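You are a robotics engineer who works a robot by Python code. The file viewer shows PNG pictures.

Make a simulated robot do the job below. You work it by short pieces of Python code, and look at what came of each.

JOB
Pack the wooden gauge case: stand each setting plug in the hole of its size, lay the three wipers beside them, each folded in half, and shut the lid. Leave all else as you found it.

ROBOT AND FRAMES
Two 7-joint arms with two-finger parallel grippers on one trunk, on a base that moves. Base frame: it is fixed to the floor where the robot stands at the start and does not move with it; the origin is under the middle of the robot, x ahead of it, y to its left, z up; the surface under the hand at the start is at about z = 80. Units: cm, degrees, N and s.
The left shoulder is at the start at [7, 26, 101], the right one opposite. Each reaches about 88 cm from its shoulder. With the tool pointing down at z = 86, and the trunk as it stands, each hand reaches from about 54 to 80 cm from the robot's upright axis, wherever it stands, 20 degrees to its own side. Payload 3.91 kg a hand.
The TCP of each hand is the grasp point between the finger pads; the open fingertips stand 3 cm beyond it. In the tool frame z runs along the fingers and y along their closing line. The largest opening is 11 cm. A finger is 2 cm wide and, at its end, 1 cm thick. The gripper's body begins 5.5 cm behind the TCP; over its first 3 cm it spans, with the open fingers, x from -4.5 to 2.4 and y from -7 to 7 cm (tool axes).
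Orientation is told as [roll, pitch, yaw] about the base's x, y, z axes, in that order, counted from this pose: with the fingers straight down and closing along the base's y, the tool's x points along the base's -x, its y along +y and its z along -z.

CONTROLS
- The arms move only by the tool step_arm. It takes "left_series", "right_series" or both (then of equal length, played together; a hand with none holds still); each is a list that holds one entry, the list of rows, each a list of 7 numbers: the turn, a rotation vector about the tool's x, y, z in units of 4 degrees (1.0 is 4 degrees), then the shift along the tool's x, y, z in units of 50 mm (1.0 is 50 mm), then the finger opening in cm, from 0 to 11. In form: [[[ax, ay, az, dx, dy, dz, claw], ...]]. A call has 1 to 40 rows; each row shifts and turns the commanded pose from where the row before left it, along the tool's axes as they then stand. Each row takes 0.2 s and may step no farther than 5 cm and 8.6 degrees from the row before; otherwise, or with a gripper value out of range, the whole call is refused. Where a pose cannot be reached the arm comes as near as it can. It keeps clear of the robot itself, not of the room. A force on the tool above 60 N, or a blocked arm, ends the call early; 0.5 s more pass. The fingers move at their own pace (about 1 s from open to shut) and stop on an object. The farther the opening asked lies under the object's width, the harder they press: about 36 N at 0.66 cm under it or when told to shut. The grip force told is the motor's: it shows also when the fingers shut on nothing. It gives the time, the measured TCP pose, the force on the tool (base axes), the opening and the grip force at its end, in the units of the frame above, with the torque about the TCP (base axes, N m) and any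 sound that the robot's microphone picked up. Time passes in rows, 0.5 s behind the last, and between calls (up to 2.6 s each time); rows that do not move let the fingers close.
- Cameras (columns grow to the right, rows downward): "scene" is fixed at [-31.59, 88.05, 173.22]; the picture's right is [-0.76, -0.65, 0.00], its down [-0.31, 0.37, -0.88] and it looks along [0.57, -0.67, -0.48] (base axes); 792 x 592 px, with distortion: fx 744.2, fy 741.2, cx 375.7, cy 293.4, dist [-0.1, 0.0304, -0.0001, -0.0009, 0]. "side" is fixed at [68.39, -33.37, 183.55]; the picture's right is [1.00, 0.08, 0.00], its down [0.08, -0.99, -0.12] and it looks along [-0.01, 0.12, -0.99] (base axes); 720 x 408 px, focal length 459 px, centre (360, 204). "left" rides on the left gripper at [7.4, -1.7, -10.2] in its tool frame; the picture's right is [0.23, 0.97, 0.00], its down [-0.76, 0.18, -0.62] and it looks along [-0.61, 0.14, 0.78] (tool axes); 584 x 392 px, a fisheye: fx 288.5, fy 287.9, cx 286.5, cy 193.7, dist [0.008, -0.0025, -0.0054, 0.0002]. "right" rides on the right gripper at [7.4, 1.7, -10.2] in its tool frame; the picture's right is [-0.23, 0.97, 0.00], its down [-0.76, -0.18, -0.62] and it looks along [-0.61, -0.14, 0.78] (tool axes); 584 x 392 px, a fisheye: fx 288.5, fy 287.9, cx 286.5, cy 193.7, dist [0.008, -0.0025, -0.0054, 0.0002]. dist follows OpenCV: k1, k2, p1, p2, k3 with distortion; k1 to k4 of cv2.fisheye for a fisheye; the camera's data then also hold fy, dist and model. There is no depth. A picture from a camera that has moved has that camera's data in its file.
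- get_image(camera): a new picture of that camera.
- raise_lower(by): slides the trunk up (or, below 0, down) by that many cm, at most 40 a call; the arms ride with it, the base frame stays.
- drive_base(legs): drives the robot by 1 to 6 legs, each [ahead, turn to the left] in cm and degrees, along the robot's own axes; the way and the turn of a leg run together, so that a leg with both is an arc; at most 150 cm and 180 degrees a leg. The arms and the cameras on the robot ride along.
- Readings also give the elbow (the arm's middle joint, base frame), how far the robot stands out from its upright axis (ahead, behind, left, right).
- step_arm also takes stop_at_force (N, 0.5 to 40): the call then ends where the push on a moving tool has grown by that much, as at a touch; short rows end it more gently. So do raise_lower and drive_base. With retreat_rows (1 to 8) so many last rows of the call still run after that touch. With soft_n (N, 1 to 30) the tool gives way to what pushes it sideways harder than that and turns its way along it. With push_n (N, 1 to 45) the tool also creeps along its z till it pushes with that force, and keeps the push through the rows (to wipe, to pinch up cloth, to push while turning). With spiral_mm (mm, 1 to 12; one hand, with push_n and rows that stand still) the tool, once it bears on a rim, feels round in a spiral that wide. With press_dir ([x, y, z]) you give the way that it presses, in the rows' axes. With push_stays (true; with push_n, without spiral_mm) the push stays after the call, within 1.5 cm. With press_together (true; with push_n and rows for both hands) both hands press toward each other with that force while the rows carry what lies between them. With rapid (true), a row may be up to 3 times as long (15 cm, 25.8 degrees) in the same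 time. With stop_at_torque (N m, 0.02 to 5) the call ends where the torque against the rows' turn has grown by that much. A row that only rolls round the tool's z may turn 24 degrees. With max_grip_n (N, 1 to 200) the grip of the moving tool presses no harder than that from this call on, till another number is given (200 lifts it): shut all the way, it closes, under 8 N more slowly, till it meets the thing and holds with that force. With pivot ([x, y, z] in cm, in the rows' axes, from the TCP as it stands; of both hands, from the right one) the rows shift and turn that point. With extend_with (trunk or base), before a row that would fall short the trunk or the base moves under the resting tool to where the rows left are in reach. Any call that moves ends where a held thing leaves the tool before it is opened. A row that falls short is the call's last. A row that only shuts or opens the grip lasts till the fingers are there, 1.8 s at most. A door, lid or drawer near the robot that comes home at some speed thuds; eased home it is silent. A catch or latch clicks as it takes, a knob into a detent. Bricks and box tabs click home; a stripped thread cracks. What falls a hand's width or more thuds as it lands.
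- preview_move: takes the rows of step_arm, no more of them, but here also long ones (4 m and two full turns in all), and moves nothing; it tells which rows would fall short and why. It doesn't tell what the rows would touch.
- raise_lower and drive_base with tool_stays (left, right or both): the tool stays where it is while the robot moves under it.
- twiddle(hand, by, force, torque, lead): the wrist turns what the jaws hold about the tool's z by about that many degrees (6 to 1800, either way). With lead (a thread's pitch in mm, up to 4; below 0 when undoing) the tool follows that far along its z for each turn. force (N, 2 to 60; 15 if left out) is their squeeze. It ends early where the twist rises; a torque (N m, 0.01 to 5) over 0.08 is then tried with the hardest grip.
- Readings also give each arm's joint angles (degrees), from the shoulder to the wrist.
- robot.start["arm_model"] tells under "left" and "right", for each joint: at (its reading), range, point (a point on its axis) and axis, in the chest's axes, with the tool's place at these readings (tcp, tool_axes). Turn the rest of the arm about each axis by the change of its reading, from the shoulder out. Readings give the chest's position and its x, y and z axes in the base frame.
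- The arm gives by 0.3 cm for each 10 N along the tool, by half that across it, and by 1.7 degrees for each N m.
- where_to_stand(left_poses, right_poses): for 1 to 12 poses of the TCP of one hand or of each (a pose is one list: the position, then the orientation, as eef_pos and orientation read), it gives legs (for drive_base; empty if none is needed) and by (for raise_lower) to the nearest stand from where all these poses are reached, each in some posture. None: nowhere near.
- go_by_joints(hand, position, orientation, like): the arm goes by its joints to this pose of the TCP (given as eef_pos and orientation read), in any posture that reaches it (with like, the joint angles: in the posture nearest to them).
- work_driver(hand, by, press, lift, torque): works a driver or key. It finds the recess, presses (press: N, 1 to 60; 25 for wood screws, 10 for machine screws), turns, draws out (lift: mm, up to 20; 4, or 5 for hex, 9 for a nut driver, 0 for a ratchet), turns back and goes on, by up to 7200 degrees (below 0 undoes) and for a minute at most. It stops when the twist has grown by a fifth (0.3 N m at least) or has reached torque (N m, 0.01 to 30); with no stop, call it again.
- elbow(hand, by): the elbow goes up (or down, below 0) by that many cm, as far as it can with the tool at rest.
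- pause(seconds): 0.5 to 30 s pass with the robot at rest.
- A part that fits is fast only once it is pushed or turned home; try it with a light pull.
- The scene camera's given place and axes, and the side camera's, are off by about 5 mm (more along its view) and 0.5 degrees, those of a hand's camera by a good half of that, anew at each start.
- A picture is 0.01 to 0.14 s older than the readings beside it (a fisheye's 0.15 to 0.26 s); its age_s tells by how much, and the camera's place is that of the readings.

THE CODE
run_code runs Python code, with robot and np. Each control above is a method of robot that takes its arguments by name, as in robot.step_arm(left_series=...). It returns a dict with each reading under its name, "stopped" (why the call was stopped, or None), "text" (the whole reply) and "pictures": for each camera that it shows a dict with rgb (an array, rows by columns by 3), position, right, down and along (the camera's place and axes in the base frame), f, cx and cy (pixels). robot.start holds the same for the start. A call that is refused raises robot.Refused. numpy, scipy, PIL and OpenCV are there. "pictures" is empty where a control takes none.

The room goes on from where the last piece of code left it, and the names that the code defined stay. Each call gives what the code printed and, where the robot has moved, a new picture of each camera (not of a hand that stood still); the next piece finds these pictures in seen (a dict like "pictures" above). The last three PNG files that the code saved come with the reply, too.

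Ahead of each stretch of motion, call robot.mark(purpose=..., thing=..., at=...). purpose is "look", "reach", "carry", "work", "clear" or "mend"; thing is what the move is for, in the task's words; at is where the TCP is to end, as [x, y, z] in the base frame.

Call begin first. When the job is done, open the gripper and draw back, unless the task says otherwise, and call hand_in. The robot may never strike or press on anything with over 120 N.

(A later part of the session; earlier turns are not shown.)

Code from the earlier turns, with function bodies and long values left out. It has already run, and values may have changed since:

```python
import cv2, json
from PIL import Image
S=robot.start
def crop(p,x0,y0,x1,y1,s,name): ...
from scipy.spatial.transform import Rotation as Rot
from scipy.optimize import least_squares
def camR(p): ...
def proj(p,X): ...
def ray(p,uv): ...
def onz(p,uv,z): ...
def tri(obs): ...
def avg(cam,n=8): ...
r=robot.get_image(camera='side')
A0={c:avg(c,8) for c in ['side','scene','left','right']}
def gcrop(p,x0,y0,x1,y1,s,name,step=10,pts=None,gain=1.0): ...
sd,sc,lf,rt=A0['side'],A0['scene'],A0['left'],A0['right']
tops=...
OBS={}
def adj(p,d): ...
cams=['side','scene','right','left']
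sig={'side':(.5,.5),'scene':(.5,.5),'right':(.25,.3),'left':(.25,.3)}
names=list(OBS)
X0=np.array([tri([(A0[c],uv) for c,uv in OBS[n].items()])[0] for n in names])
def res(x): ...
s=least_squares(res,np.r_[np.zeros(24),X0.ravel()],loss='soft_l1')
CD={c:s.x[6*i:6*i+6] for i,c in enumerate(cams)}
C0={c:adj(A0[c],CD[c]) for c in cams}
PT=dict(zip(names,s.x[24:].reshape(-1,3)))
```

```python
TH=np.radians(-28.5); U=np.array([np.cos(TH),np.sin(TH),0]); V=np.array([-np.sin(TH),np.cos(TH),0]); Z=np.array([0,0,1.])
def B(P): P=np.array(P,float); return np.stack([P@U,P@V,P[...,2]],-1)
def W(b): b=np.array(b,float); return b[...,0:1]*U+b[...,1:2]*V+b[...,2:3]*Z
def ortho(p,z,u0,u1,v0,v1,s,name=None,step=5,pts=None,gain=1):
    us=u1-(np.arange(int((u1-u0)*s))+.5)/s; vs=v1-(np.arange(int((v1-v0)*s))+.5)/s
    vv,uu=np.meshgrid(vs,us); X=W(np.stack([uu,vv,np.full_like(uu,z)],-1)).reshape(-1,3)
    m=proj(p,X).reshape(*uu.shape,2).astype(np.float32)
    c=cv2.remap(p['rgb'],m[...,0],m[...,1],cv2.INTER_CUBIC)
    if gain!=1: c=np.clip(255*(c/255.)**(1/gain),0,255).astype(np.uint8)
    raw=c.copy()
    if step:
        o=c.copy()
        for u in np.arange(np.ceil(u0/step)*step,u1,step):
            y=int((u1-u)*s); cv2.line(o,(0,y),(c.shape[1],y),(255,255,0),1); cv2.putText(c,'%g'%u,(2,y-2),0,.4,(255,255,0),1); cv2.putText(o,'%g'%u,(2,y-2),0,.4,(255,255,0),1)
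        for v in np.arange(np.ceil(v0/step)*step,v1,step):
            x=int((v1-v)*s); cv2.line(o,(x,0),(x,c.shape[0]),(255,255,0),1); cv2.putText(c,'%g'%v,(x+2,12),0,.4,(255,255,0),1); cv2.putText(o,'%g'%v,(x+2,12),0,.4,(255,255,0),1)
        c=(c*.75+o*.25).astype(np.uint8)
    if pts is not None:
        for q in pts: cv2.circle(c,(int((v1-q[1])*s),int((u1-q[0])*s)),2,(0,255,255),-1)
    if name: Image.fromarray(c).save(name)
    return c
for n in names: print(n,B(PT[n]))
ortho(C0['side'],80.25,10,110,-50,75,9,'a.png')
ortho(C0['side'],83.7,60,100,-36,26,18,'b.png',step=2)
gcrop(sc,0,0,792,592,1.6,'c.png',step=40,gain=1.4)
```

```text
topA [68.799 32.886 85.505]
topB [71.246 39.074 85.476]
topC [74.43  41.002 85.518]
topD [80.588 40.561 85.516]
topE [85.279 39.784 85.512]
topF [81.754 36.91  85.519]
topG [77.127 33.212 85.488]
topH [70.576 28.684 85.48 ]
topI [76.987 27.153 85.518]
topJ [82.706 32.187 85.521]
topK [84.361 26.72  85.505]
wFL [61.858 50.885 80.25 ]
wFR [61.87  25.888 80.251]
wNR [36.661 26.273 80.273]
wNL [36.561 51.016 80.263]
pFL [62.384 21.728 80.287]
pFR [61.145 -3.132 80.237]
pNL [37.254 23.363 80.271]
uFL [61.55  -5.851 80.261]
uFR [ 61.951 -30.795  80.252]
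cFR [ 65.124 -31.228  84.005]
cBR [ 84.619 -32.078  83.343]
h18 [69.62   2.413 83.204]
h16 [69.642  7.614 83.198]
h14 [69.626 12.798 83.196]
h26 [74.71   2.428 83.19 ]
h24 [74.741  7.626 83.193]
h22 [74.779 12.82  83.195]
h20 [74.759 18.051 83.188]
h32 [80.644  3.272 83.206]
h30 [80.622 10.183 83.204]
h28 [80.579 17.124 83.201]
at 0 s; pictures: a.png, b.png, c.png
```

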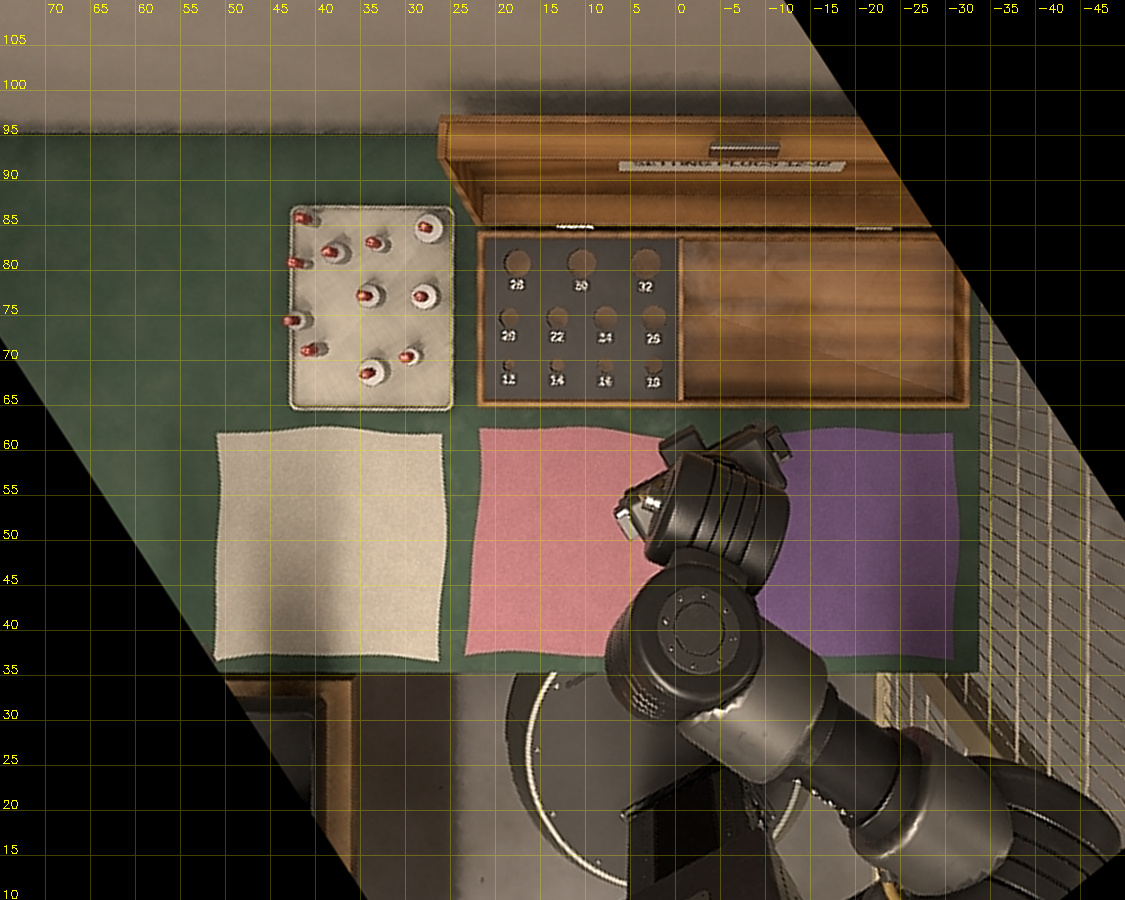

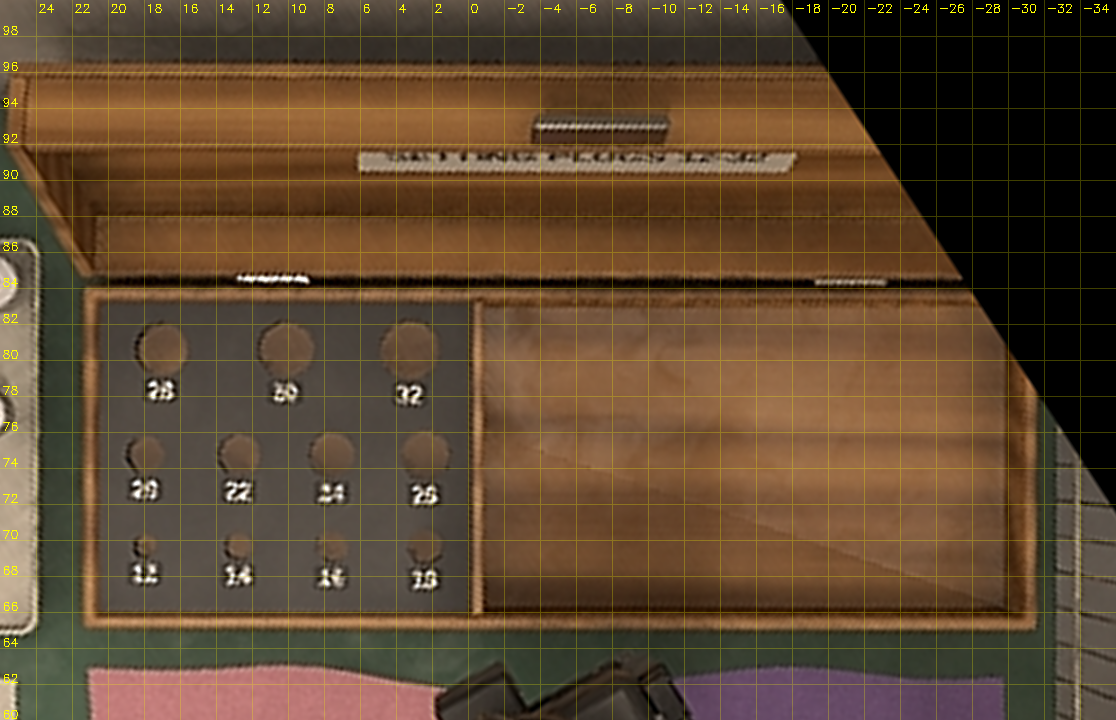

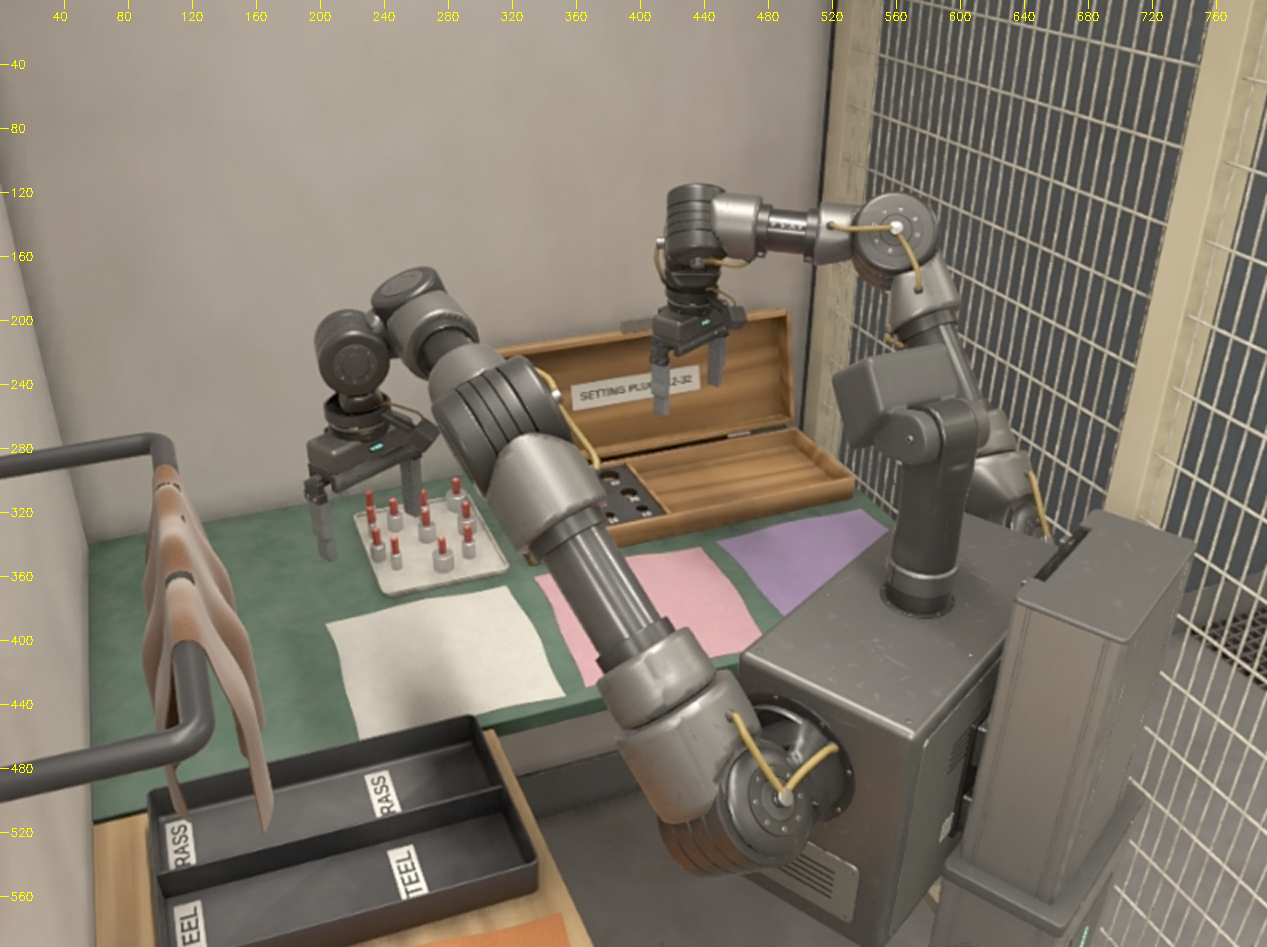

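```python
sd,sc,lf,rt=[C0[c] for c in['side','scene','left','right']]
def onplane(p,uv,n,d):
    D=ray(p,uv); o=np.array(p['position'],float); t=(d-o@n)/(D@n); return o+D*t[:,None]
print('corner post on wall',B(onplane(sc,[(521,5),(513,150),(503,260),(527,5),(517,150),(507,260),(552,5),(540,150),(530,270)],U,95.3)))
print('bench right edge',B(onz(sd,[(117,298),(257,399)],80.2)))
print('lid top-left',B(tri([(sd,(495,225)),(sc,(309,217))])[0]))
print('lid top right',*tri([(rt,(22,272)),(sc,(493.1,192.9))]),B(tri([(rt,(22,272)),(sc,(493.1,192.9))])[0]))
print('lid left corners on v=21.3',B(onplane(sd,[(495,225.5),(478,214.5),(440,212)],V,21.3)))
print('side table corner',*tri([(sd,(290.5,47)),(sc,(308,457))]),B(tri([(sd,(290.5,47)),(sc,(308,457))])[0]))
print('bin corner',B(tri([(sd,(290,27)),(sc,(295,448))])[0]))
for z in (10,20,30,40): print('base rim',z,onz(sd,[(133,100),(160,87),(190,85),(215,96),(238,126),(110,175),(125,195)],z)[:,:2].round(0).tolist())
gcrop(sd,0,0,300,408,3,'a.png',step=20,gain=1.6)
gcrop(sc,460,0,792,592,2,'b.png',step=40,gain=1.5)
AM=S['arm_model']
def fk(h,q,all=False):
    m=AM[h]; R=np.eye(3); t=np.zeros(3); pts=[];axs=[]
    for i in range(7):
        p=np.array(m['point'][i]); a=np.array(m['axis'][i]); a=a/np.linalg.norm(a)
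        pts.append(R@p+t); axs.append(R@a)
        th=np.radians(q[i]-m['at'][i]); K=np.array([[0,-a[2],a[1]],[a[2],0,-a[0]],[-a[1],a[0],0]])
        Ri=np.eye(3)+np.sin(th)*K+(1-np.cos(th))*K@K
        t=t+R@(p-Ri@p); R=R@Ri
    P=R@np.array(m['tcp'])+t; Rt=R@np.array(m['tool_axes']).T
    return (P,Rt,np.array(pts),np.array(axs)) if all else (P,Rt)
print(fk('left',[0]*7,True)); print(fk('right',[0]*7,True))
```

```text
corner post on wall [[ 95.3   -39.581 148.985]
 [ 95.3   -40.538 111.743]
 [ 95.3   -40.29   78.969]
 [ 95.3   -41.296 148.923]
 [ 95.3   -41.784 111.602]
 [ 95.3   -41.63   78.728]
 [ 95.3   -48.579 148.668]
 [ 95.3   -49.082 110.785]
 [ 95.3   -49.851  73.958]]
bench right edge [[ 35.424 -33.242  80.2  ]
 [ 73.5   -33.873  80.2  ]]
lid top-left [ 91.468  19.309 103.605]
lid top right [ 63.844 -71.449 102.52 ] [array([ 0.1, -0.3]), array([-0. , -0.2])] [ 90.199 -32.327 102.52 ]
lid left corners on v=21.3 [[ 92.61   21.3   101.911]
 [ 89.039  21.3   102.027]
 [ 84.719  21.3    84.067]]
side table corner [47.463 15.345 79.533] [array([-0.3,  0.2]), array([-0.4, -0. ])] [34.389 36.133 79.533]
bin corner [33.164 38.777 83.536]
base rim 10 [[-26.0, 22.0], [-16.0, 28.0], [-4.0, 29.0], [6.0, 26.0], [17.0, 14.0], [-30.0, -9.0], [-23.0, -16.0]]
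base rim 20 [[-20.0, 18.0], [-11.0, 24.0], [0.0, 26.0], [10.0, 22.0], [20.0, 12.0], [-25.0, -10.0], [-18.0, -17.0]]
base rim 30 [[-15.0, 15.0], [-6.0, 21.0], [4.0, 22.0], [13.0, 19.0], [23.0, 9.0], [-19.0, -12.0], [-13.0, -18.0]]
base rim 40 [[-9.0, 12.0], [-1.0, 17.0], [8.0, 18.0], [17.0, 15.0], [25.0, 6.0], [-13.0, -13.0], [-8.0, -19.0]]
(array([  6.973,  26.018, -87.786]), array([[-1., -0., -0.],
       [-0.,  1., -0.],
       [ 0., -0., -1.]]), array([[  6.98 ,  18.79 ,   0.01 ],
       [  6.98 ,  26.02 ,   0.009],
       [  6.977,  26.018, -11.34 ],
       [ 10.073,  26.017, -37.829],
       [  6.978,  26.008, -61.035],
       [  6.976,  26.017, -68.786],
       [  6.978,  26.015, -74.286]]), array([[ 0., -1.,  0.],
       [ 1., -0.,  0.],
       [-0.,  0.,  1.],
       [ 0., -1.,  0.],
       [ 1.,  0.,  0.],
       [ 0., -1.,  0.],
       [ 0.,  0.,  1.]]))
(array([  7.005, -26.005, -87.798]), array([[-1.,  0.,  0.],
       [ 0.,  1.,  0.],
       [-0.,  0., -1.]]), array([[  6.98 , -18.77 ,   0.01 ],
       [  6.98 , -26.01 ,   0.011],
       [  6.984, -26.005, -11.343],
       [ 10.088, -26.002, -37.831],
       [  6.998, -26.007, -61.041],
       [  6.996, -26.009, -68.798],
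       [  7.   , -26.006, -74.298]]), array([[ 0., -1.,  0.],
       [-1.,  0., -0.],
       [ 0., -0., -1.],
       [-0., -1.,  0.],
       [-1.,  0., -0.],
       [-0., -1., -0.],
       [ 0.,  0., -1.]]))
at 0 s; pictures: a.png, b.png
```

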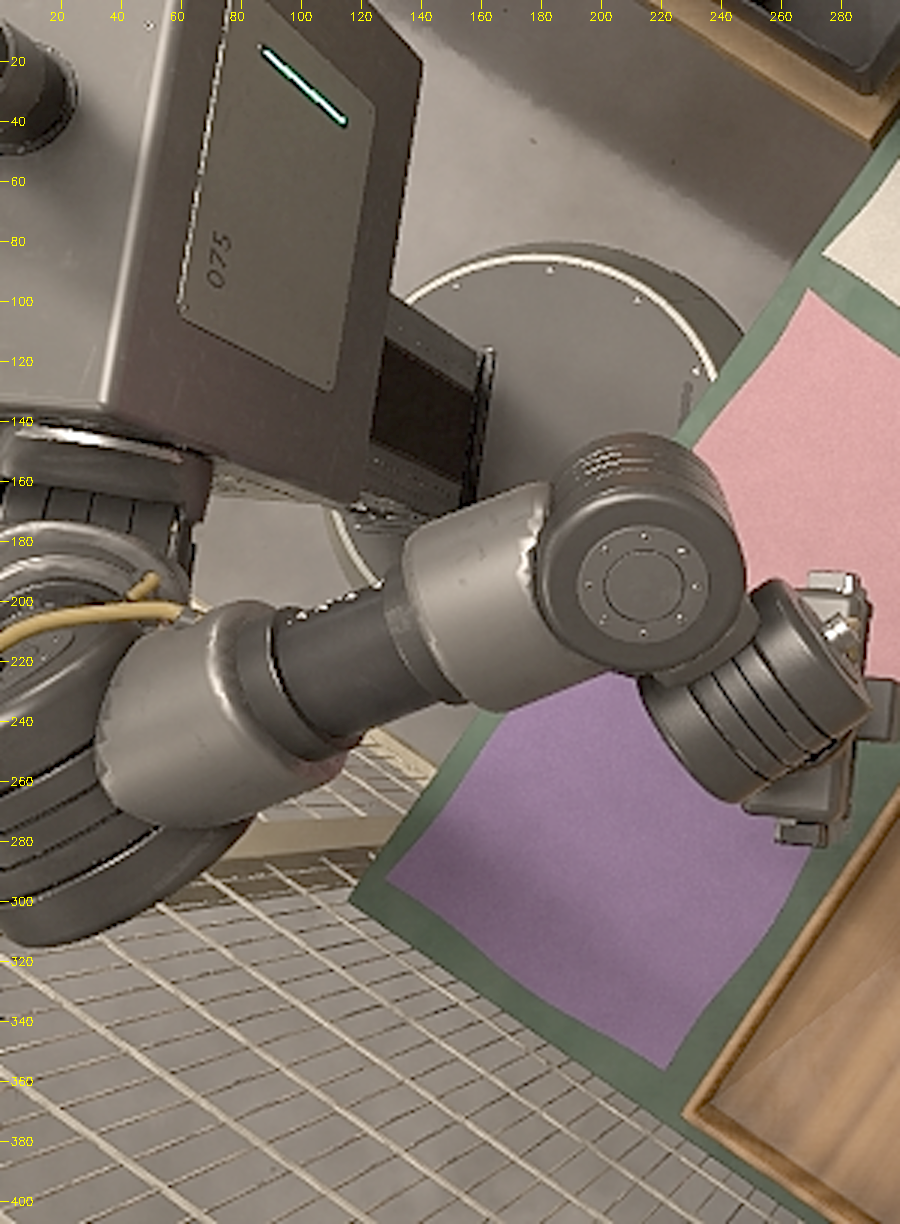

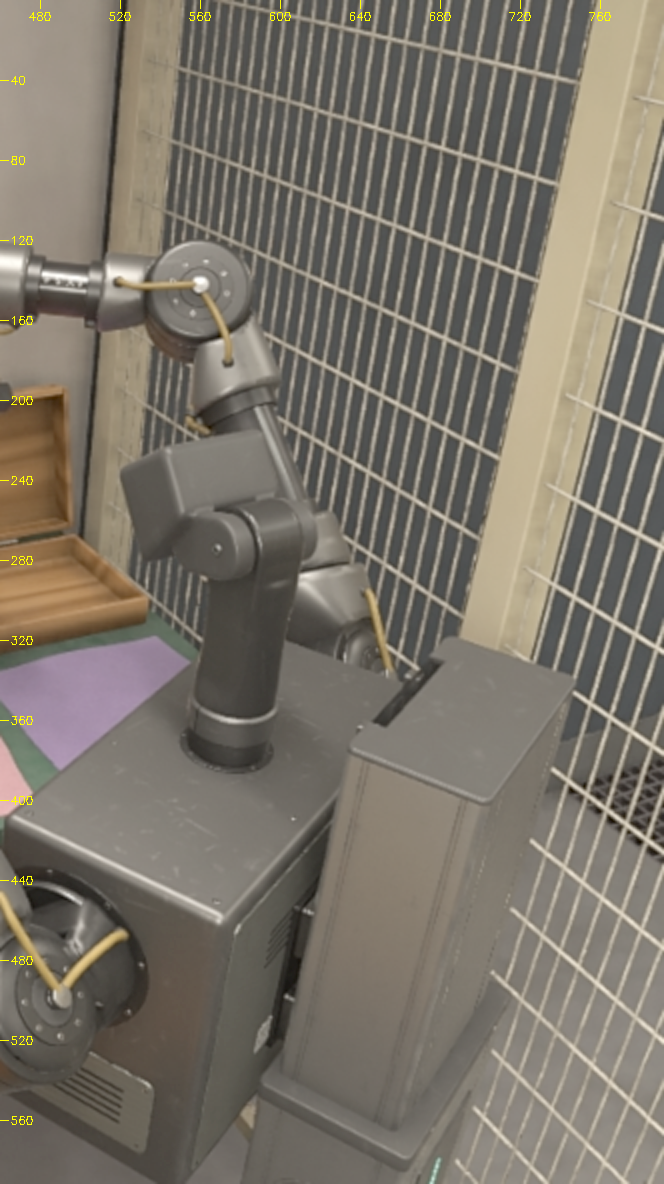

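```python
def bearing_int(p1,uv1,p2,uv2):
    d1=ray(p1,uv1)[0][:2]; d2=ray(p2,uv2)[0][:2]
    t=np.linalg.solve(np.c_[d1,-d2],p2['position'][:2]-p1['position'][:2]); return B(np.r_[p1['position'][:2]+t[0]*d1,0])
for a in [(745,50),(775,50)]:
    for b in [(80,272),(80,282),(80,288)]: print(a,b,bearing_int(sc,a,sd,b))
print('fence foot rail on floor', B(onz(sd,[(122,244),(146,260)],0)),B(onz(sd,[(122,244),(146,260)],10)))
def ori(R):
    R0=np.diag([-1.,1,-1]); return Rot.from_matrix(R@R0.T).as_euler('xyz',degrees=True)
def RO(o): return Rot.from_euler('xyz',o,degrees=True).as_matrix()@np.diag([-1.,1,-1])
pl=[list(PT['top'+k])+[0,0,-28.5] for k in 'AEKC']+[list(PT[h]+[0,0,3])+[0,0,-28.5] for h in['h18','h32','h28']]
print(robot.where_to_stand(left_poses=pl)['text'])
print(robot.where_to_stand(right_poses=pl)['text'])
r=robot.preview_move(left_series=[[[0,0,0,-1,-3,2,5]]]); print(r)
```

```text
(745, 50) (80, 272) [ 20.842 -36.223   0.   ]
(745, 50) (80, 282) [ 22.462 -37.989   0.   ]
(745, 50) (80, 288) [ 23.424 -39.039   0.   ]
(775, 50) (80, 272) [ 17.21  -38.802   0.   ]
(775, 50) (80, 282) [ 18.869 -40.736   0.   ]
(775, 50) (80, 288) [ 19.857 -41.888   0.   ]
fence foot rail on floor [[ -7.149 -43.332   0.   ]
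 [  4.623 -43.198   0.   ]] [[ -2.616 -40.808  10.   ]
 [  8.514 -40.682  10.   ]]
legs: [[0.0, -33.7], [27.04, 0.0], [0.0, 3.7]]
by: 0.0
legs: [[0.0, 26.6], [33.54, 0.0], [0.0, -11.6]]
by: 10.0
{'stopped': None, 'text': 'left hand would fall short: row 1 (row 1: joint 3 at its end (1 is at the shoulder); short by 3.5 cm and 0.0 degrees; the last pose is in reach with the trunk moved by 5.0 cm; with extend_with the robot looks for a place from which the rows are in reach)', 'left hand would fall short': 'row 1 (row 1: joint 3 at its end (1 is at the shoulder); short by 3.5 cm and 0.0 degrees; the last pose is in reach with the trunk moved by 5.0 cm; with extend_with the robot looks for a place from which the rows are in reach)', 'pictures': {}}
at 0 s; pictures: scene, side
```

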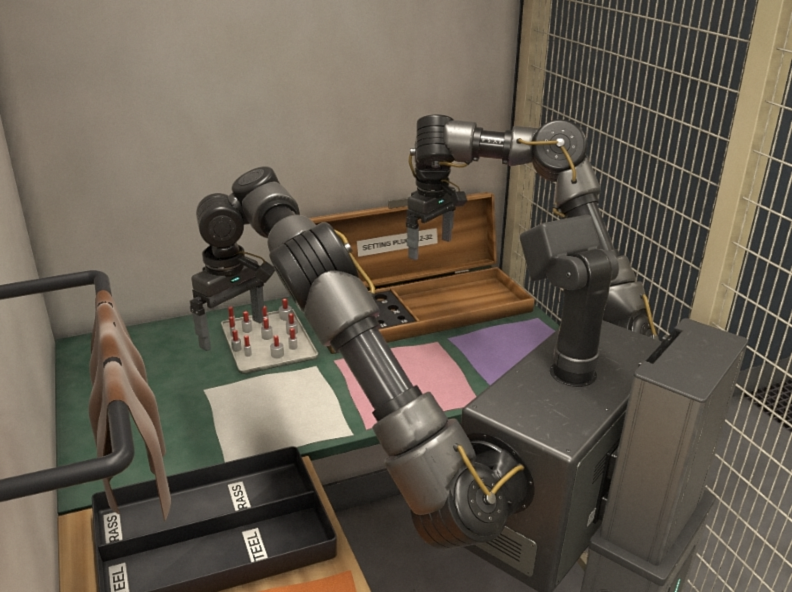

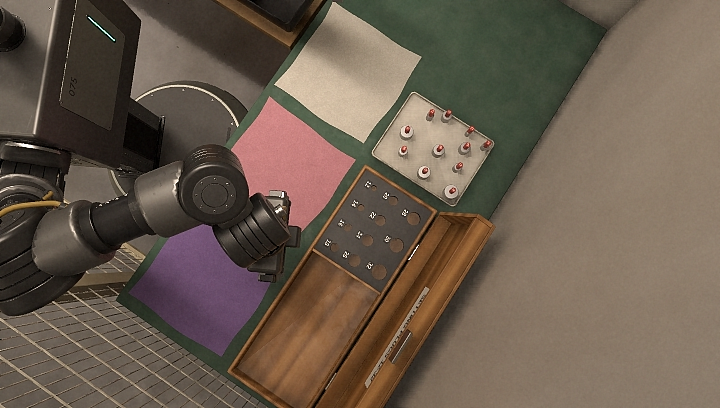

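```python
print('chest corners',tri([(sd,(141,21)),(sc,(463,548))]), onplane(sc,[(463,409),(569,459),(553,591)],np.array([0,1.,0]),18.5))
for h in AM:
    m=AM[h]; m['P']=np.array(m['point']); a=np.array(m['axis']); m['A']=a/np.linalg.norm(a,axis=1)[:,None]
    m['K']=np.array([[[0,-a[2],a[1]],[a[2],0,-a[0]],[-a[1],a[0],0]] for a in m['A']]); m['KK']=m['K']@m['K']
    m['lo']=np.array(m['range'])[:,0]; m['hi']=np.array(m['range'])[:,1]; m['T']=np.array(m['tool_axes']).T; m['t']=np.array(m['tcp']); m['q0']=np.array(m['at'])
def fkb(h,Q):
    m=AM[h]; n=len(Q); R=np.tile(np.eye(3),(n,1,1)); t=np.zeros((n,3)); pts=np.zeros((n,7,3)); axs=np.zeros((n,7,3)); th=np.radians(Q-m['q0'])
    for i in range(7):
        p=m['P'][i]; pts[:,i]=R@p+t; axs[:,i]=R@m['A'][i]
        Ri=np.eye(3)+np.sin(th[:,i])[:,None,None]*m['K'][i]+(1-np.cos(th[:,i]))[:,None,None]*m['KK'][i]
        t=t+np.einsum('nij,nj->ni',R,p-Ri@p); R=R@Ri
    return R@m['t']+t,R@m['T'],pts,axs
def ikb(h,Pt,Rt,Q0,it=40,center=0.0):
    m=AM[h]; Q=np.array(Q0,float).copy(); lo,hi=m['lo']+.3,m['hi']-.3; mid=(lo+hi)/2
    for k in range(it):
        P,R,pts,axs=fkb(h,Q)
        e=np.c_[Pt-P,30*Rot.from_matrix(Rt@R.transpose(0,2,1)).as_rotvec()]
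        J=np.concatenate([np.cross(axs,P[:,None]-pts),30*axs],2).transpose(0,2,1)
        nrm=np.linalg.norm(e,axis=1,keepdims=True); e=e*np.minimum(1,8/np.maximum(nrm,1e-9))
        w=np.ones_like(Q)
        for rep in range(2):
            Jw=J*w[:,None,:]; Ji=Jw.transpose(0,2,1)@np.linalg.inv(Jw@Jw.transpose(0,2,1)+2*np.eye(6))
            dq=np.degrees(np.einsum('nij,nj->ni',Ji,e))
            if center and k<it-8:
                x=(Q-mid)/((hi-lo)/2); g=-center*x**7*w
                dq+=g-np.einsum('nij,nj->ni',Ji@Jw,g)
            w=np.where(((Q>=hi-1e-6)&(dq>0))|((Q<=lo+1e-6)&(dq<0)),0,w)
        Q=np.clip(Q+dq*w,lo,hi)
    P,R,pts,axs=fkb(h,Q)
    err=np.linalg.norm(Pt-P,axis=1)+30*np.linalg.norm(Rot.from_matrix(Rt@R.transpose(0,2,1)).as_rotvec(),axis=1)
    return Q,err,pts
def Rz(a): return Rot.from_euler('z',a,degrees=True).as_matrix()
qL=np.array(S['left_joint angles']); 
xs=np.arange(25,90,5); ys=np.arange(-30,65,5)
G=np.array([[x,y] for x in xs for y in ys],float)
for dz in (-10,0,10,20,30):
    Pt=np.c_[G,np.full(len(G),86-101-dz)]
    Q,err,pts=ikb('left',Pt,np.tile(RO([0,0,-30]),(len(G),1,1)),np.tile(qL,(len(G),1)),80,3)
    print('trunk',dz); 
    for i in range(len(xs))[::-1]:
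        print('%3d '%xs[i],''.join((('U' if Q[i*len(ys)+j,2]<-90 else 'd') if err[i*len(ys)+j]<.1 else '.')+' ' for j in range(len(ys))[::-1]))
print('y from 60 to -30')
```

```text
chest corners (array([11.882, 17.384, 82.002]), [array([-2.7,  1.4]), array([-4.4,  0.3])]) [[ 12.254  18.5   110.192]
 [ -3.916  18.5   110.205]
 [ -4.996  18.5    85.984]]
trunk -10
 85  . . . . . . . . . . . . . . . . . . . 
 80  . . . . . . . . . . . . . . . . . . . 
 75  . . . . . . . . . . . . . . . . . . . 
 70  . . . . . . . . . . . . . . . . . . . 
 65  . . . . . U U U U U U . . . . . . . . 
 60  . . . U U U U U U U U U U U . . . . . 
 55  . . U U U U U U U U U U U U . . . . . 
 50  . . U U U U U U U U U U U U U . . . . 
 45  . . . U U U U U U U U U U U U . . . . 
 40  . . . U U U U U U U U U U U U U . . . 
 35  . . . . U U U U U . . . . . . U . . . 
 30  . . . . U . . . . . . . . . . . . . . 
 25  . . . . . . . . . . . . . . . . . . . 
trunk 0
 85  . . . . . . . . . . . . . . . . . . . 
 80  . . . . . . . . . . . . . . . . . . . 
 75  . . . . . . . . . . . . . . . . . . . 
 70  . . . . . . . U . . . . . . . . . . . 
 65  . . . U U U U U U U U U U . . . . . . 
 60  . U U U U U U U U U U U U U . . . . . 
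 55  U U U U U U U U U U U U U U U . . . . 
 50  U U U U U U U U U U U U U U U . . . . 
 45  U U U U U U U U U U U U U U U . . . . 
 40  . . U U U U U U U U U U U U U U . . . 
 35  . . . U U U U U U . . . . . . . . . . 
 30  . . . . . . . . . . . . . . . . . . . 
 25  . . . . . . . . . . . . . . . . . . . 
trunk 10
 85  . . . . . . . . . . . . . . . . . . . 
 80  . . . . . . . . . . . . . . . . . . . 
 75  . . . . . . . . . . . . . . . . . . . 
 70  . . . . . U U U U U . . . . . . . . . 
 65  . . U U U U U U U U U U U . . . . . . 
 60  U U U U U U U U U U U U U U . . . . . 
 55  U U U U U U U U U U U U U U U . . . . 
 50  U U U U U U U U U U U U U U U . . . . 
 45  U U U U U U U U U U U U U U U . . . . 
 40  U U U U U U U U U U U U U U U U . . . 
 35  . . U U U U U U U . . . . . . . . . . 
 30  . . . U . . . . . . . . . . . . . . . 
 25  . . . . . . . . . . . . . . . . . . . 
trunk 20
 85  . . . . . . . . . . . . . . . . . . . 
 80  . . . . . . . . . . . . . . . . . . . 
 75  . . . . . . . . . . . . . . . . . . . 
 70  . . . . . U U U U . . . . . . . . . . 
 65  . . U U U U U U U U U U U . . . . . . 
 60  U U U U U U U U U U U U U U . . . . . 
 55  U U U U U U U U U U U U U U . . . . . 
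 50  U U U U U U U U U U U U U U U . . . . 
 45  U U U U U U U U U U U U U U U . . . . 
 40  U U U U U U U U U U U U U U U . . . . 
 35  U U U U U U U U U U . . . . U . . . . 
 30  U U U U U U . . . . . . . . . . . . . 
 25  U U U U . . . . . . . . . . . . . . . 
trunk 30
 85  . . . . . . . . . . . . . . . . . . . 
 80  . . . . . . . . . . . . . . . . . . . 
 75  . . . . . . . . . . . . . . . . . . . 
 70  . . . . . . . . . . . . . . . . . . . 
 65  . . . U U U U U U U U . . . . . . . . 
 60  . U U U U U U U U U U U U . . . . . . 
 55  U U U U U U U U U U U U U U . . . . . 
 50  U U U U U U U U U U U U U U U . . . . 
 45  U U U U U U U U U U U U U U U . . . . 
 40  U U U U U U U U U U U U U U U . . . . 
 35  U U U U U U U U U U U U U U U . . . . 
 30  U U U U U U U U U U . . . . U . . . . 
 25  U U U U U U U U . . . . . . . . . . . 
y from 60 to -30
at 0 s; pictures: none, as the robot has not moved
```

```python
print('wall corner',B(onz(sd,[(607,28)],80.2)))
for vv in (72,68,66): print('rail',vv,B(onplane(sc,[(100,275),(122,410),(125,460),(168,520)],V,vv)).round(0).tolist())
print(B(sc['position']),B(ray(sc,[(100,275),(122,410),(125,460),(0,290)])))
# tool rotation in the bench frame: yaw about z, then lean (fingers point away from the robot) about v
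def RB(yaw=0,lean=0,side=0): return Rot.from_euler('x',side,degrees=True).as_matrix()@Rot.from_euler('y',-lean,degrees=True).as_matrix()@RO([0,0,yaw])
rng=np.random.default_rng(0)
def seeds(h,n,branch):
    m=AM[h]; Q=rng.uniform(m['lo'],m['hi'],(n,7))
    if branch=='U': Q[:,0]=rng.uniform(80,165,n);Q[:,1]=rng.uniform(-20,50,n);Q[:,2]=rng.uniform(-146,-100,n);Q[:,3]=rng.uniform(30,110,n);Q[:,4]=rng.uniform(-84,-10,n);Q[:,5]=rng.uniform(10,90,n);Q[:,6]=rng.uniform(0,140,n)
    else: Q[:,0]=rng.uniform(0,70,n);Q[:,1]=rng.uniform(-20,30,n);Q[:,2]=rng.uniform(-60,30,n);Q[:,3]=rng.uniform(30,110,n);Q[:,4]=rng.uniform(-40,40,n);Q[:,5]=rng.uniform(-110,-50,n);Q[:,6]=rng.uniform(-90,90,n)
    return Q
def sols(h,st,Pb,Rb,branch='U',n=40):
    u0,v0,hd,dz=st; Rc=Rz(hd); o=np.array([u0,v0,101+dz])
    Q,err,pts=ikb(h,np.tile(Rc.T@(np.array(Pb)-o),(n,1)),np.tile(Rc.T@Rb,(n,1,1)),seeds(h,n,branch),35)
    ok=(err<.1)&((Q[:,2]<-85) if branch=='U' else (Q[:,2]>=-85))
    return Q[ok],pts[ok]@Rc.T+o
def rep(st,branch,poses):
    out=[]
    for nm,h,Pb,Rb in poses:
        Q,pts=sols(h,st,Pb,Rb,branch)
        if len(Q)==0: out.append(nm+':--'); continue
        e=pts[:,3,1]; out.append('%s:%.0f..%.0f(z%.0f)'%(nm,e.min(),e.max(),pts[:,3,2].min()))
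    print(st,branch,' '.join(out))
poses=[('puL','left',[49.3,-8,83.2],RB(-90)),('puR','right',[49.3,-27.5,83.2],RB(90)),('farL','left',[78.3,-5,95.5],RB(-90,30)),('farR','right',[78.3,-24.5,95.5],RB(90,30)),('nrL','left',[68,-5,84.5],RB(-90,25)),('nrR','right',[68,-24.5,84.5],RB(90,25))]
import time; t0=time.time()
for st in [(8,4,0,20),(8,4,0,30),(8,4,0,38),(14,4,0,30),(14,4,0,38),(20,4,0,38),(8,4,8,30),(8,4,-8,30)]:
    for br in 'Ud': rep(st,br,poses)
print(time.time()-t0)
```

```text
wall corner [[95.029 81.093 80.2  ]]
rail 72 [[236.0, 72.0, 28.0], [168.0, 72.0, 4.0], [112.0, 72.0, 26.0], [1690.0, 72.0, -1524.0]]
rail 68 [[108.0, 68.0, 89.0], [68.0, 68.0, 75.0], [36.0, 68.0, 88.0], [952.0, 68.0, -812.0]]
rail 66 [[44.0, 66.0, 119.0], [18.0, 66.0, 110.0], [-2.0, 66.0, 118.0], [584.0, 66.0, -457.0]]
[-69.654  62.457 173.101] [[ 0.903  0.028 -0.429]
 [ 0.814  0.033 -0.58 ]
 [ 0.776  0.041 -0.629]
 [ 0.894  0.147 -0.423]]
(8, 4, 0, 20) U puL:13..15(z115) puR:-49..-43(z116) farL:-- farR:-40..-34(z124) nrL:13..16(z116) nrR:-44..-37(z117)
(8, 4, 0, 20) d puL:-- puR:-14..-14(z129) farL:14..16(z105) farR:-39..-21(z95) nrL:16..18(z95) nrR:-43..-16(z87)
(8, 4, 0, 30) U puL:13..14(z116) puR:-47..-41(z119) farL:-- farR:-39..-34(z126) nrL:13..16(z116) nrR:-42..-36(z120)
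(8, 4, 0, 30) d puL:13..15(z99) puR:-47..-15(z93) farL:13..16(z113) farR:-38..-21(z102) nrL:14..19(z104) nrR:-41..-22(z96)
(8, 4, 0, 38) U puL:13..13(z119) puR:-46..-39(z121) farL:-- farR:-38..-32(z129) nrL:-- nrR:-39..-34(z124)
(8, 4, 0, 38) d puL:13..16(z107) puR:-43..-19(z101) farL:-- farR:-38..-21(z109) nrL:13..15(z114) nrR:-40..-20(z104)
(14, 4, 0, 30) U puL:13..15(z115) puR:-49..-43(z116) farL:13..15(z126) farR:-43..-36(z128) nrL:13..17(z118) nrR:-46..-38(z117)
(14, 4, 0, 30) d puL:14..17(z97) puR:-49..-11(z93) farL:13..19(z107) farR:-24..-22(z99) nrL:20..21(z101) nrR:-43..-9(z94)
(14, 4, 0, 38) U puL:13..14(z118) puR:-47..-41(z122) farL:13..13(z128) farR:-42..-35(z126) nrL:13..15(z120) nrR:-44..-36(z120)
(14, 4, 0, 38) d puL:14..17(z105) puR:-47..-14(z101) farL:15..18(z114) farR:-42..-18(z105) nrL:14..20(z108) nrR:-43..-12(z102)
(20, 4, 0, 38) U puL:13..14(z117) puR:-49..-43(z119) farL:13..18(z125) farR:-45..-38(z127) nrL:13..17(z120) nrR:-46..-39(z119)
(20, 4, 0, 38) d puL:16..19(z103) puR:-47..-11(z102) farL:17..21(z110) farR:-44..-21(z103) nrL:19..23(z106) nrR:-46..-19(z101)
(8, 4, 8, 30) U puL:-- puR:-48..-42(z120) farL:-- farR:-40..-36(z130) nrL:-- nrR:-44..-37(z117)
(8, 4, 8, 30) d puL:-- puR:-48..-12(z93) farL:-- farR:-40..-20(z100) nrL:-- nrR:-43..-7(z95)
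(8, 4, -8, 30) U puL:8..14(z118) puR:-46..-40(z119) farL:11..14(z125) farR:-37..-31(z125) nrL:10..15(z120) nrR:-40..-34(z120)
(8, 4, -8, 30) d puL:12..16(z97) puR:-46..-16(z94) farL:9..18(z108) farR:-37..-22(z105) nrL:12..20(z101) nrR:-38..-23(z98)
1.9318146705627441
at 0 s; pictures: none, as the robot has not moved
```

```python
def boxdist(P,lo,hi): d=np.maximum(np.maximum(np.array(lo)-P,P-np.array(hi)),0); return np.linalg.norm(d,axis=-1)
def chest_clear(h,Q):
    P,R,pts,axs=fkb(h,Q); ts=np.linspace(.25,1,8)[None,:,None]
    up=pts[:,1:2]*(1-ts)+pts[:,3:4]*ts; fo=pts[:,3:4]*(1-ts)+pts[:,5:6]*ts
    return boxdist(np.concatenate([up,fo],1),[-5,-18.5,-19],[12.2,18.5,9.2]).min(1)
def margin(h,Q):
    m=AM[h]; a=np.minimum(Q-m['lo'],m['hi']-Q); a[:,3]=np.minimum(Q[:,3]-15,a[:,3]); 
    return np.minimum(a[:,:6].min(1),(chest_clear(h,Q)-5)*5)
def best(h,st,Pb,Rb,br,n=40,fence=-30):
    Q,pts=sols(h,st,Pb,Rb,br,n)
    if len(Q)==0: return -99,None,None
    mg=np.minimum(margin(h,Q),(pts[:,3,1]-fence)*3); mg=np.minimum(mg,(pts[:,3,2]-89)*3); i=mg.argmax(); return mg[i],Q[i],pts[i]
PB={k:B(PT[k]) for k in PT}
pp=[(k,[*PB[k][:2],z]) for k,z in [('topA',86.4),('topA',93),('topE',86.4),('topK',86.4),('topH',93),('h18',86.8),('h18',93),('h32',86.8),('h32',92)]]
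for st in [(21,2,0,15),(21,2,0,25),(23,2,0,25),(23,2,0,30),(19,2,-8,25),(20,2,-8,30)]:
    for br in 'Ud': print(st,br,[int(best('left',st,P,RB(0),br)[0]) for k,P in pp])
qR=np.array(S['right_joint angles'])
for qg in ([20,3,5,115,0,-85,0],[10,3,10,125,0,-85,0],[30,3,10,105,0,-85,0]):
    qg=np.array(qg,float); Q=qR+(qg-qR)*np.linspace(0,1,9)[:,None]; P,R,pts,axs=fkb('right',Q); o=np.array([0,0,126.])
    print(qg,ori(R[-1])); print(np.c_[B(P+o),B(pts[:,3]+o),B(pts[:,5]+o),P+o].round(0))
```

```text
(21, 2, 0, 15) U [21, 19, 18, 21, 20, 0, -99, 10, 9]
(21, 2, 0, 15) d [-99, -99, -99, -99, -99, -99, -99, -99, -99]
(21, 2, 0, 25) U [24, 20, 23, 24, 22, 6, -99, 7, 9]
(21, 2, 0, 25) d [-99, -99, 12, 6, -99, -99, -99, -1, 0]
(23, 2, 0, 25) U [23, 20, 23, 23, 22, 0, 0, 10, 11]
(23, 2, 0, 25) d [-99, -99, 6, 3, -99, -99, -99, 0, -99]
(23, 2, 0, 30) U [25, 22, 26, 25, 24, 11, 0, 7, 10]
(23, 2, 0, 30) d [-99, -99, 18, 11, -99, 0, -99, 0, 0]
(19, 2, -8, 25) U [24, 19, 23, 24, 21, -99, 0, 16, 17]
(19, 2, -8, 25) d [-99, -99, 7, 4, -99, -99, -99, 4, -99]
(20, 2, -8, 30) U [26, 23, 26, 26, 23, 9, 0, 15, 17]
(20, 2, -8, 30) d [0, -99, 17, 10, -99, 2, -99, 3, 3]
[ 20.   3.   5. 115.   0. -85.   0.] [ -1.733 -50.193  -4.38 ]
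[[ 62.  -1. 132.  43. -18. 155.  62.  -1. 151.  54. -31. 132.]
 [ 61.  12. 122.  48. -13. 149.  60.  10. 141.  59. -19. 122.]
 [ 54.  25. 115.  52.  -9. 141.  54.  18. 133.  59.  -4. 115.]
 [ 46.  35. 116.  54.  -7. 132.  49.  22. 129.  57.   9. 116.]
 [ 42.  40. 122.  54.  -5. 123.  45.  23. 128.  56.  15. 122.]
 [ 48.  39. 128.  51.  -6. 113.  46.  20. 128.  61.  12. 128.]
 [ 59.  32. 126.  47.  -7. 105.  50.  15. 126.  67.  -0. 126.]
 [ 69.  18. 115.  41. -10.  97.  54.   7. 120.  69. -17. 115.]
 [ 69.   1.  99.  34. -14.  92.  56.  -4. 111.  61. -32.  99.]]
[ 10.   3.  10. 125.   0. -85.   0.] [ -1.866 -50.375  -8.919]
[[ 62.  -1. 132.  43. -18. 155.  62.  -1. 151.  54. -31. 132.]
 [ 60.  12. 121.  49. -13. 148.  60.  11. 139.  58. -18. 121.]
 [ 52.  25. 113.  52.  -9. 139.  53.  18. 131.  57.  -3. 113.]
 [ 42.  34. 114.  54.  -6. 130.  47.  22. 127.  53.  10. 114.]
 [ 39.  39. 121.  53.  -6. 119.  43.  22. 126.  53.  16. 121.]
 [ 45.  37. 127.  50.  -6. 110.  44.  18. 126.  57.  11. 127.]
 [ 57.  29. 124.  45.  -9. 101.  48.  12. 123.  64.  -2. 124.]
 [ 66.  14. 113.  37. -13.  94.  51.   3. 117.  65. -20. 113.]
 [ 65.  -5.  97.  28. -17.  89.  51.  -9. 109.  55. -35.  97.]]
[ 30.   3.  10. 105.   0. -85.   0.] [  3.751 -50.008 -13.016]
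[[ 62.  -1. 132.  43. -18. 155.  62.  -1. 151.  54. -31. 132.]
 [ 61.  12. 124.  48. -13. 149.  60.  10. 142.  60. -18. 124.]
 [ 55.  26. 119.  51.  -9. 142.  55.  18. 136.  61.  -4. 119.]
 [ 48.  36. 121.  53.  -7. 134.  50.  22. 134.  60.   9. 121.]
 [ 46.  41. 128.  54.  -5. 126.  48.  23. 133.  60.  14. 128.]
 [ 53.  39. 134.  53.  -5. 117.  49.  20. 133.  65.   9. 134.]
 [ 65.  31. 132.  50.  -6. 109.  54.  15. 131.  72.  -4. 132.]
 [ 75.  17. 120.  45.  -8. 101.  59.   7. 124.  74. -21. 120.]
 [ 75.   0. 102.  39. -11.  95.  62.  -5. 115.  66. -36. 102.]]
at 0 s; pictures: none, as the robot has not moved
```

```python
t0=time.time()
pp=[(k,[*PB[k][:2],z]) for k,z in [('topA',92),('topE',86.4),('topE',92),('h18',86.8),('h18',92),('h32',86.8),('h32',92)]]
R_=[]
for u0 in (16,19,22):
  for v0 in (-1,3):
    for hd in (0,-8,-16):
      for dz in (18,28):
        st=(u0,v0,hd,dz); m=[int(best('left',st,P,RB(0),'U',30)[0]) for k,P in pp]; R_.append((min(m),st,m))
for r in sorted(R_,reverse=True)[:10]: print(r)
print(time.time()-t0)
def tipP(tip,R): return np.array(tip,float)-3*R[:,2]
def pair(u,vl,vr,z,lean): return [('left',tipP([u,vl,z],RB(-90,lean)),RB(-90,lean)),('right',tipP([u,vr,z],RB(90,lean)),RB(90,lean))]
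drop=pair(80,-5,-25,98,30)+pair(69.5,-5,-25,82,25)
pu=pair(49.3,-8,-28,80.3,0)+pair(52,-8,-28,98,20)
for nm,ps in (('drop',drop),('purple',pu)):
  R_=[]
  for u0 in (2,8,14,20):
    for v0 in (-1,3):
      for hd in (0,-10,-20):
        for dz in (22,30,38):
          st=(u0,v0,hd,dz); mU=[int(best(h,st,P,R,'U',16)[0]) for h,P,R in ps if h=='left']; md=[int(best(h,st,P,R,'d',16)[0]) for h,P,R in ps]
          R_.append((min(mU+md[1::2]),min(md),st,mU,md))
  print(nm)
  for r in sorted(R_,reverse=True)[:8]: print(r)
  print('d')
  for r in sorted(R_,key=lambda r:-r[1])[:8]: print(r)
print(time.time()-t0)
```

```text
(9, (16, -1, -8, 28), [22, 13, 19, 21, 9, 16, 18])
(8, (16, 3, -8, 28), [22, 19, 21, 18, 8, 10, 12])
(7, (19, -1, 0, 28), [21, 11, 20, 15, 11, 7, 10])
(2, (19, 3, 0, 28), [22, 16, 21, 11, 11, 2, 4])
(1, (16, 3, 0, 18), [20, 8, 10, 11, 10, 1, 2])
(0, (22, 3, 0, 18), [18, 19, 18, 0, 0, 9, 9])
(0, (22, 3, -8, 28), [20, 26, 22, 0, 0, 17, 18])
(0, (22, 3, -8, 18), [17, 20, 15, 0, 0, 18, 17])
(0, (22, 3, -16, 28), [20, 26, 22, 5, 0, 25, 16])
(0, (22, -1, 0, 28), [23, 24, 21, 10, 0, 11, 13])
4.8743743896484375
drop
(10, 6, (8, 3, -10, 22), [12, 13], [6, 11, 6, 10])
(9, 9, (20, 3, -10, 38), [12, 9], [9, 10, 12, 10])
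(9, 9, (8, 3, -10, 30), [11, 11], [11, 10, 12, 9])
(9, 7, (14, 3, -10, 30), [13, 12], [7, 9, 9, 11])
(8, 8, (20, 3, -10, 30), [12, 8], [8, 9, 11, 12])
(7, 10, (14, 3, -10, 38), [12, 7], [11, 10, 11, 12])
(7, 7, (20, 3, -20, 38), [18, 16], [15, 7, 19, 8])
(7, 7, (20, -1, -10, 38), [16, 13], [13, 7, 16, 8])
d
(7, 10, (14, 3, -10, 38), [12, 7], [11, 10, 11, 12])
(5, 9, (2, 3, -10, 22), [5, 11], [9, 11, 10, 10])
(9, 9, (8, 3, -10, 30), [11, 11], [11, 10, 12, 9])
(9, 9, (20, 3, -10, 38), [12, 9], [9, 10, 12, 10])
(8, 8, (20, 3, -10, 30), [12, 8], [8, 9, 11, 12])
(4, 7, (2, 3, -10, 30), [4, 8], [9, 11, 9, 7])
(7, 7, (8, -1, -10, 22), [16, 16], [9, 7, 9, 7])
(3, 7, (14, -1, 0, 38), [7, 3], [7, 10, 7, 9])
purple
(6, -2, (8, -1, -10, 38), [9, 8], [-2, 7, 0, 6])
(5, 5, (2, -1, -10, 38), [7, 12], [5, 7, 5, 5])
(5, 2, (2, 3, -20, 38), [14, 14], [6, 7, 2, 5])
(5, -5, (8, 3, -10, 38), [5, 5], [-5, 11, 2, 6])
(4, -99, (14, 3, -20, 38), [10, 4], [2, 9, -99, 5])
(2, 3, (2, 3, -10, 38), [2, 8], [3, 11, 6, 8])
(2, -99, (14, -1, -20, 38), [16, 6], [9, 5, -99, 2])
(2, -99, (8, 3, -20, 38), [14, 9], [-2, 8, -99, 2])
d
(5, 5, (2, -1, -10, 38), [7, 12], [5, 7, 5, 5])
(2, 3, (2, 3, -10, 38), [2, 8], [3, 11, 6, 8])
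(5, 2, (2, 3, -20, 38), [14, 14], [6, 7, 2, 5])
(0, 0, (2, -1, -20, 38), [18, 17], [5, 3, 1, 0])
(-3, -2, (2, -1, 0, 38), [-3, 5], [-2, 10, 2, 7])
(6, -2, (8, -1, -10, 38), [9, 8], [-2, 7, 0, 6])
(0, -4, (8, -1, 0, 38), [0, 2], [-4, 9, 2, 0])
(-6, -5, (8, 3, 0, 38), [-6, 0], [-5, 14, -4, 4])
18.00186800956726
at 0 s; pictures: none, as the robot has not moved
```

```python
def track(h,q,P0,R0,P1,R1,n=20,center=0):
    q=np.array(q,float)[None]; rv=Rot.from_matrix(R1@R0.T).as_rotvec(); out=[]
    for s in np.linspace(0,1,n+1)[1:]:
        q,err,pts=ikb(h,(P0+(P1-P0)*s)[None],(Rot.from_rotvec(rv*s).as_matrix()@R0)[None],q,12,center); out.append((q[0],err[0],pts[0]))
    return out
def swing(h,q,sgn,n=150):
    q=np.array(q,float)[None]; P0,R0,pts,axs=fkb(h,q); out=[]; m=AM[h]; prev=None
    for i in range(n):
        P,R,pts,axs=fkb(h,q); J=np.concatenate([np.cross(axs,P[:,None]-pts),30*axs],2)[0].T
        nv=np.linalg.svd(J)[2][-1]
        if prev is None: nv*=np.sign(nv[2])*sgn
        elif nv@prev<0: nv=-nv
        prev=nv; qn=q+3*nv
        if (qn<m['lo']).any() or (qn>m['hi']).any(): break
        q,err,pts=ikb(h,P0,R0,qn,3); out.append((q[0].copy(),pts[0]))
    return out
o=np.array([0,0,126.]); P0,R0=fk('right',qR)
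for Pg,lean,yaw in [([54,-14,104],40,0),([56,-14,104],40,0),([56,-14,104],40,90),([58,-14,108],50,90),([54,-14,100],30,90),([60,-14,106],45,90)]:
    Rg=RB(yaw,lean); tr=track('right',qR,P0,R0,np.array(Pg)-o,Rg)
    sw=swing('right',tr[-1][0],1); E=np.array([p[3] for q,p in sw])+o; Qs=np.array([q for q,p in sw])
    print(Pg,lean,yaw,'err',round(max(t[1] for t in tr),2),tr[-1][0].round(0),'min v',B(E)[:,1].min().round(1),'end',Qs[-1].round(0),E[-1].round(0),'lowest',E[E[:,2].argmin()].round(0),Qs[E[:,2].argmin()].round(0),'j5',Qs[:,4].min().round(0))
```

```text
Traceback (most recent call last):
  File "code12", line 21, in <module>
    sw=swing('right',tr[-1][0],1); E=np.array([p[3] for q,p in sw])+o; Qs=np.array([q for q,p in sw])
                                     ~~~~~~~~~~~~~~~~~~~~~~~~~~~~~~^~
ValueError: operands could not be broadcast together with shapes (0,) (3,)
at 0 s; pictures: none, as the robot has not moved
```

```python
for Pg,lean,yaw in [([54,-14,104],40,0),([56,-14,104],25,0),([56,-14,104],40,90),([62,-14,108],50,90),([54,-14,100],30,90),([62,-14,106],40,90),([62,-14,106],30,90),([64,-14,106],40,0)]:
    Rg=RB(yaw,lean); tr=track('right',qR,P0,R0,np.array(Pg)-o,Rg,20,3)
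    sw=swing('right',tr[-1][0],1)
    print(Pg,lean,yaw,'err',round(max(t[1] for t in tr),2),tr[-1][0].round(0),(tr[-1][2][3]+o).round(0))
    if not sw: continue
    E=np.array([p[3] for q,p in sw])+o; Qs=np.array([q for q,p in sw])
    print('    min v',B(E)[:,1].min().round(1),'end',Qs[-1].round(0),E[-1].round(0),'lowest',E[E[:,2].argmin()].round(0),Qs[E[:,2].argmin()].round(0),'j5',Qs[:,4].min().round(0))
```

```text
[54, -14, 104] 40 0 err 6.52 [ 88.  28. -89. 118. -84. -39. 172.] [ 42. -41. 125.]
[56, -14, 104] 25 0 err 2.13 [ 96.  23. -93. 107. -84. -19. 172.] [ 43. -38. 130.]
[56, -14, 104] 40 90 err 0.0 [ 113.   14. -124.  120.  -64.  -33.  103.] [ 42. -33. 139.]
    min v -10.9 end [ 100.   20. -105.  119.  -82.  -36.  101.] [ 43. -36. 132.] lowest [ 43. -36. 132.] [ 100.   20. -105.  119.  -82.  -36.  101.] j5 -82.0
[62, -14, 108] 50 90 err 0.0 [ 114.   15. -124.  113.  -61.  -38.   95.] [ 42. -33. 140.]
    min v -12.2 end [ 97.  22. -96. 111. -83. -45.  88.] [ 43. -37. 130.] lowest [ 43. -37. 130.] [ 97.  22. -96. 111. -83. -45.  88.] j5 -83.0
[54, -14, 100] 30 90 err 0.0 [ 109.   15. -123.  118.  -62.  -26.   99.] [ 43. -33. 136.]
    min v -11.6 end [  94.   21. -100.  116.  -84.  -30.   95.] [ 43. -37. 128.] lowest [ 43. -37. 128.] [  94.   21. -100.  116.  -84.  -30.   95.] j5 -84.0
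[62, -14, 106] 40 90 err 0.0 [ 113.   16. -122.  108.  -58.  -26.   89.] [ 42. -34. 139.]
    min v -12.2 end [ 94.  22. -92. 105. -83. -36.  81.] [ 43. -37. 129.] lowest [ 43. -37. 129.] [ 94.  22. -92. 105. -83. -36.  81.] j5 -83.0
[62, -14, 106] 30 90 err 0.0 [ 114.   16. -122.  101.  -58.  -12.   84.] [ 42. -34. 140.]
    min v -11.6 end [ 96.  21. -92.  98. -82. -23.  76.] [ 43. -37. 130.] lowest [ 43. -37. 130.] [ 96.  21. -92.  98. -82. -23.  76.] j5 -82.0
[64, -14, 106] 40 0 err 0.0 [ 105.   20. -110.  102.  -66.  -29.  170.] [ 43. -36. 134.]
    min v -12.1 end [ 91.  22. -87.  99. -83. -37. 164.] [ 43. -37. 127.] lowest [ 43. -37. 127.] [ 91.  22. -87.  99. -83. -37. 164.] j5 -83.0
at 0 s; pictures: none, as the robot has not moved
```

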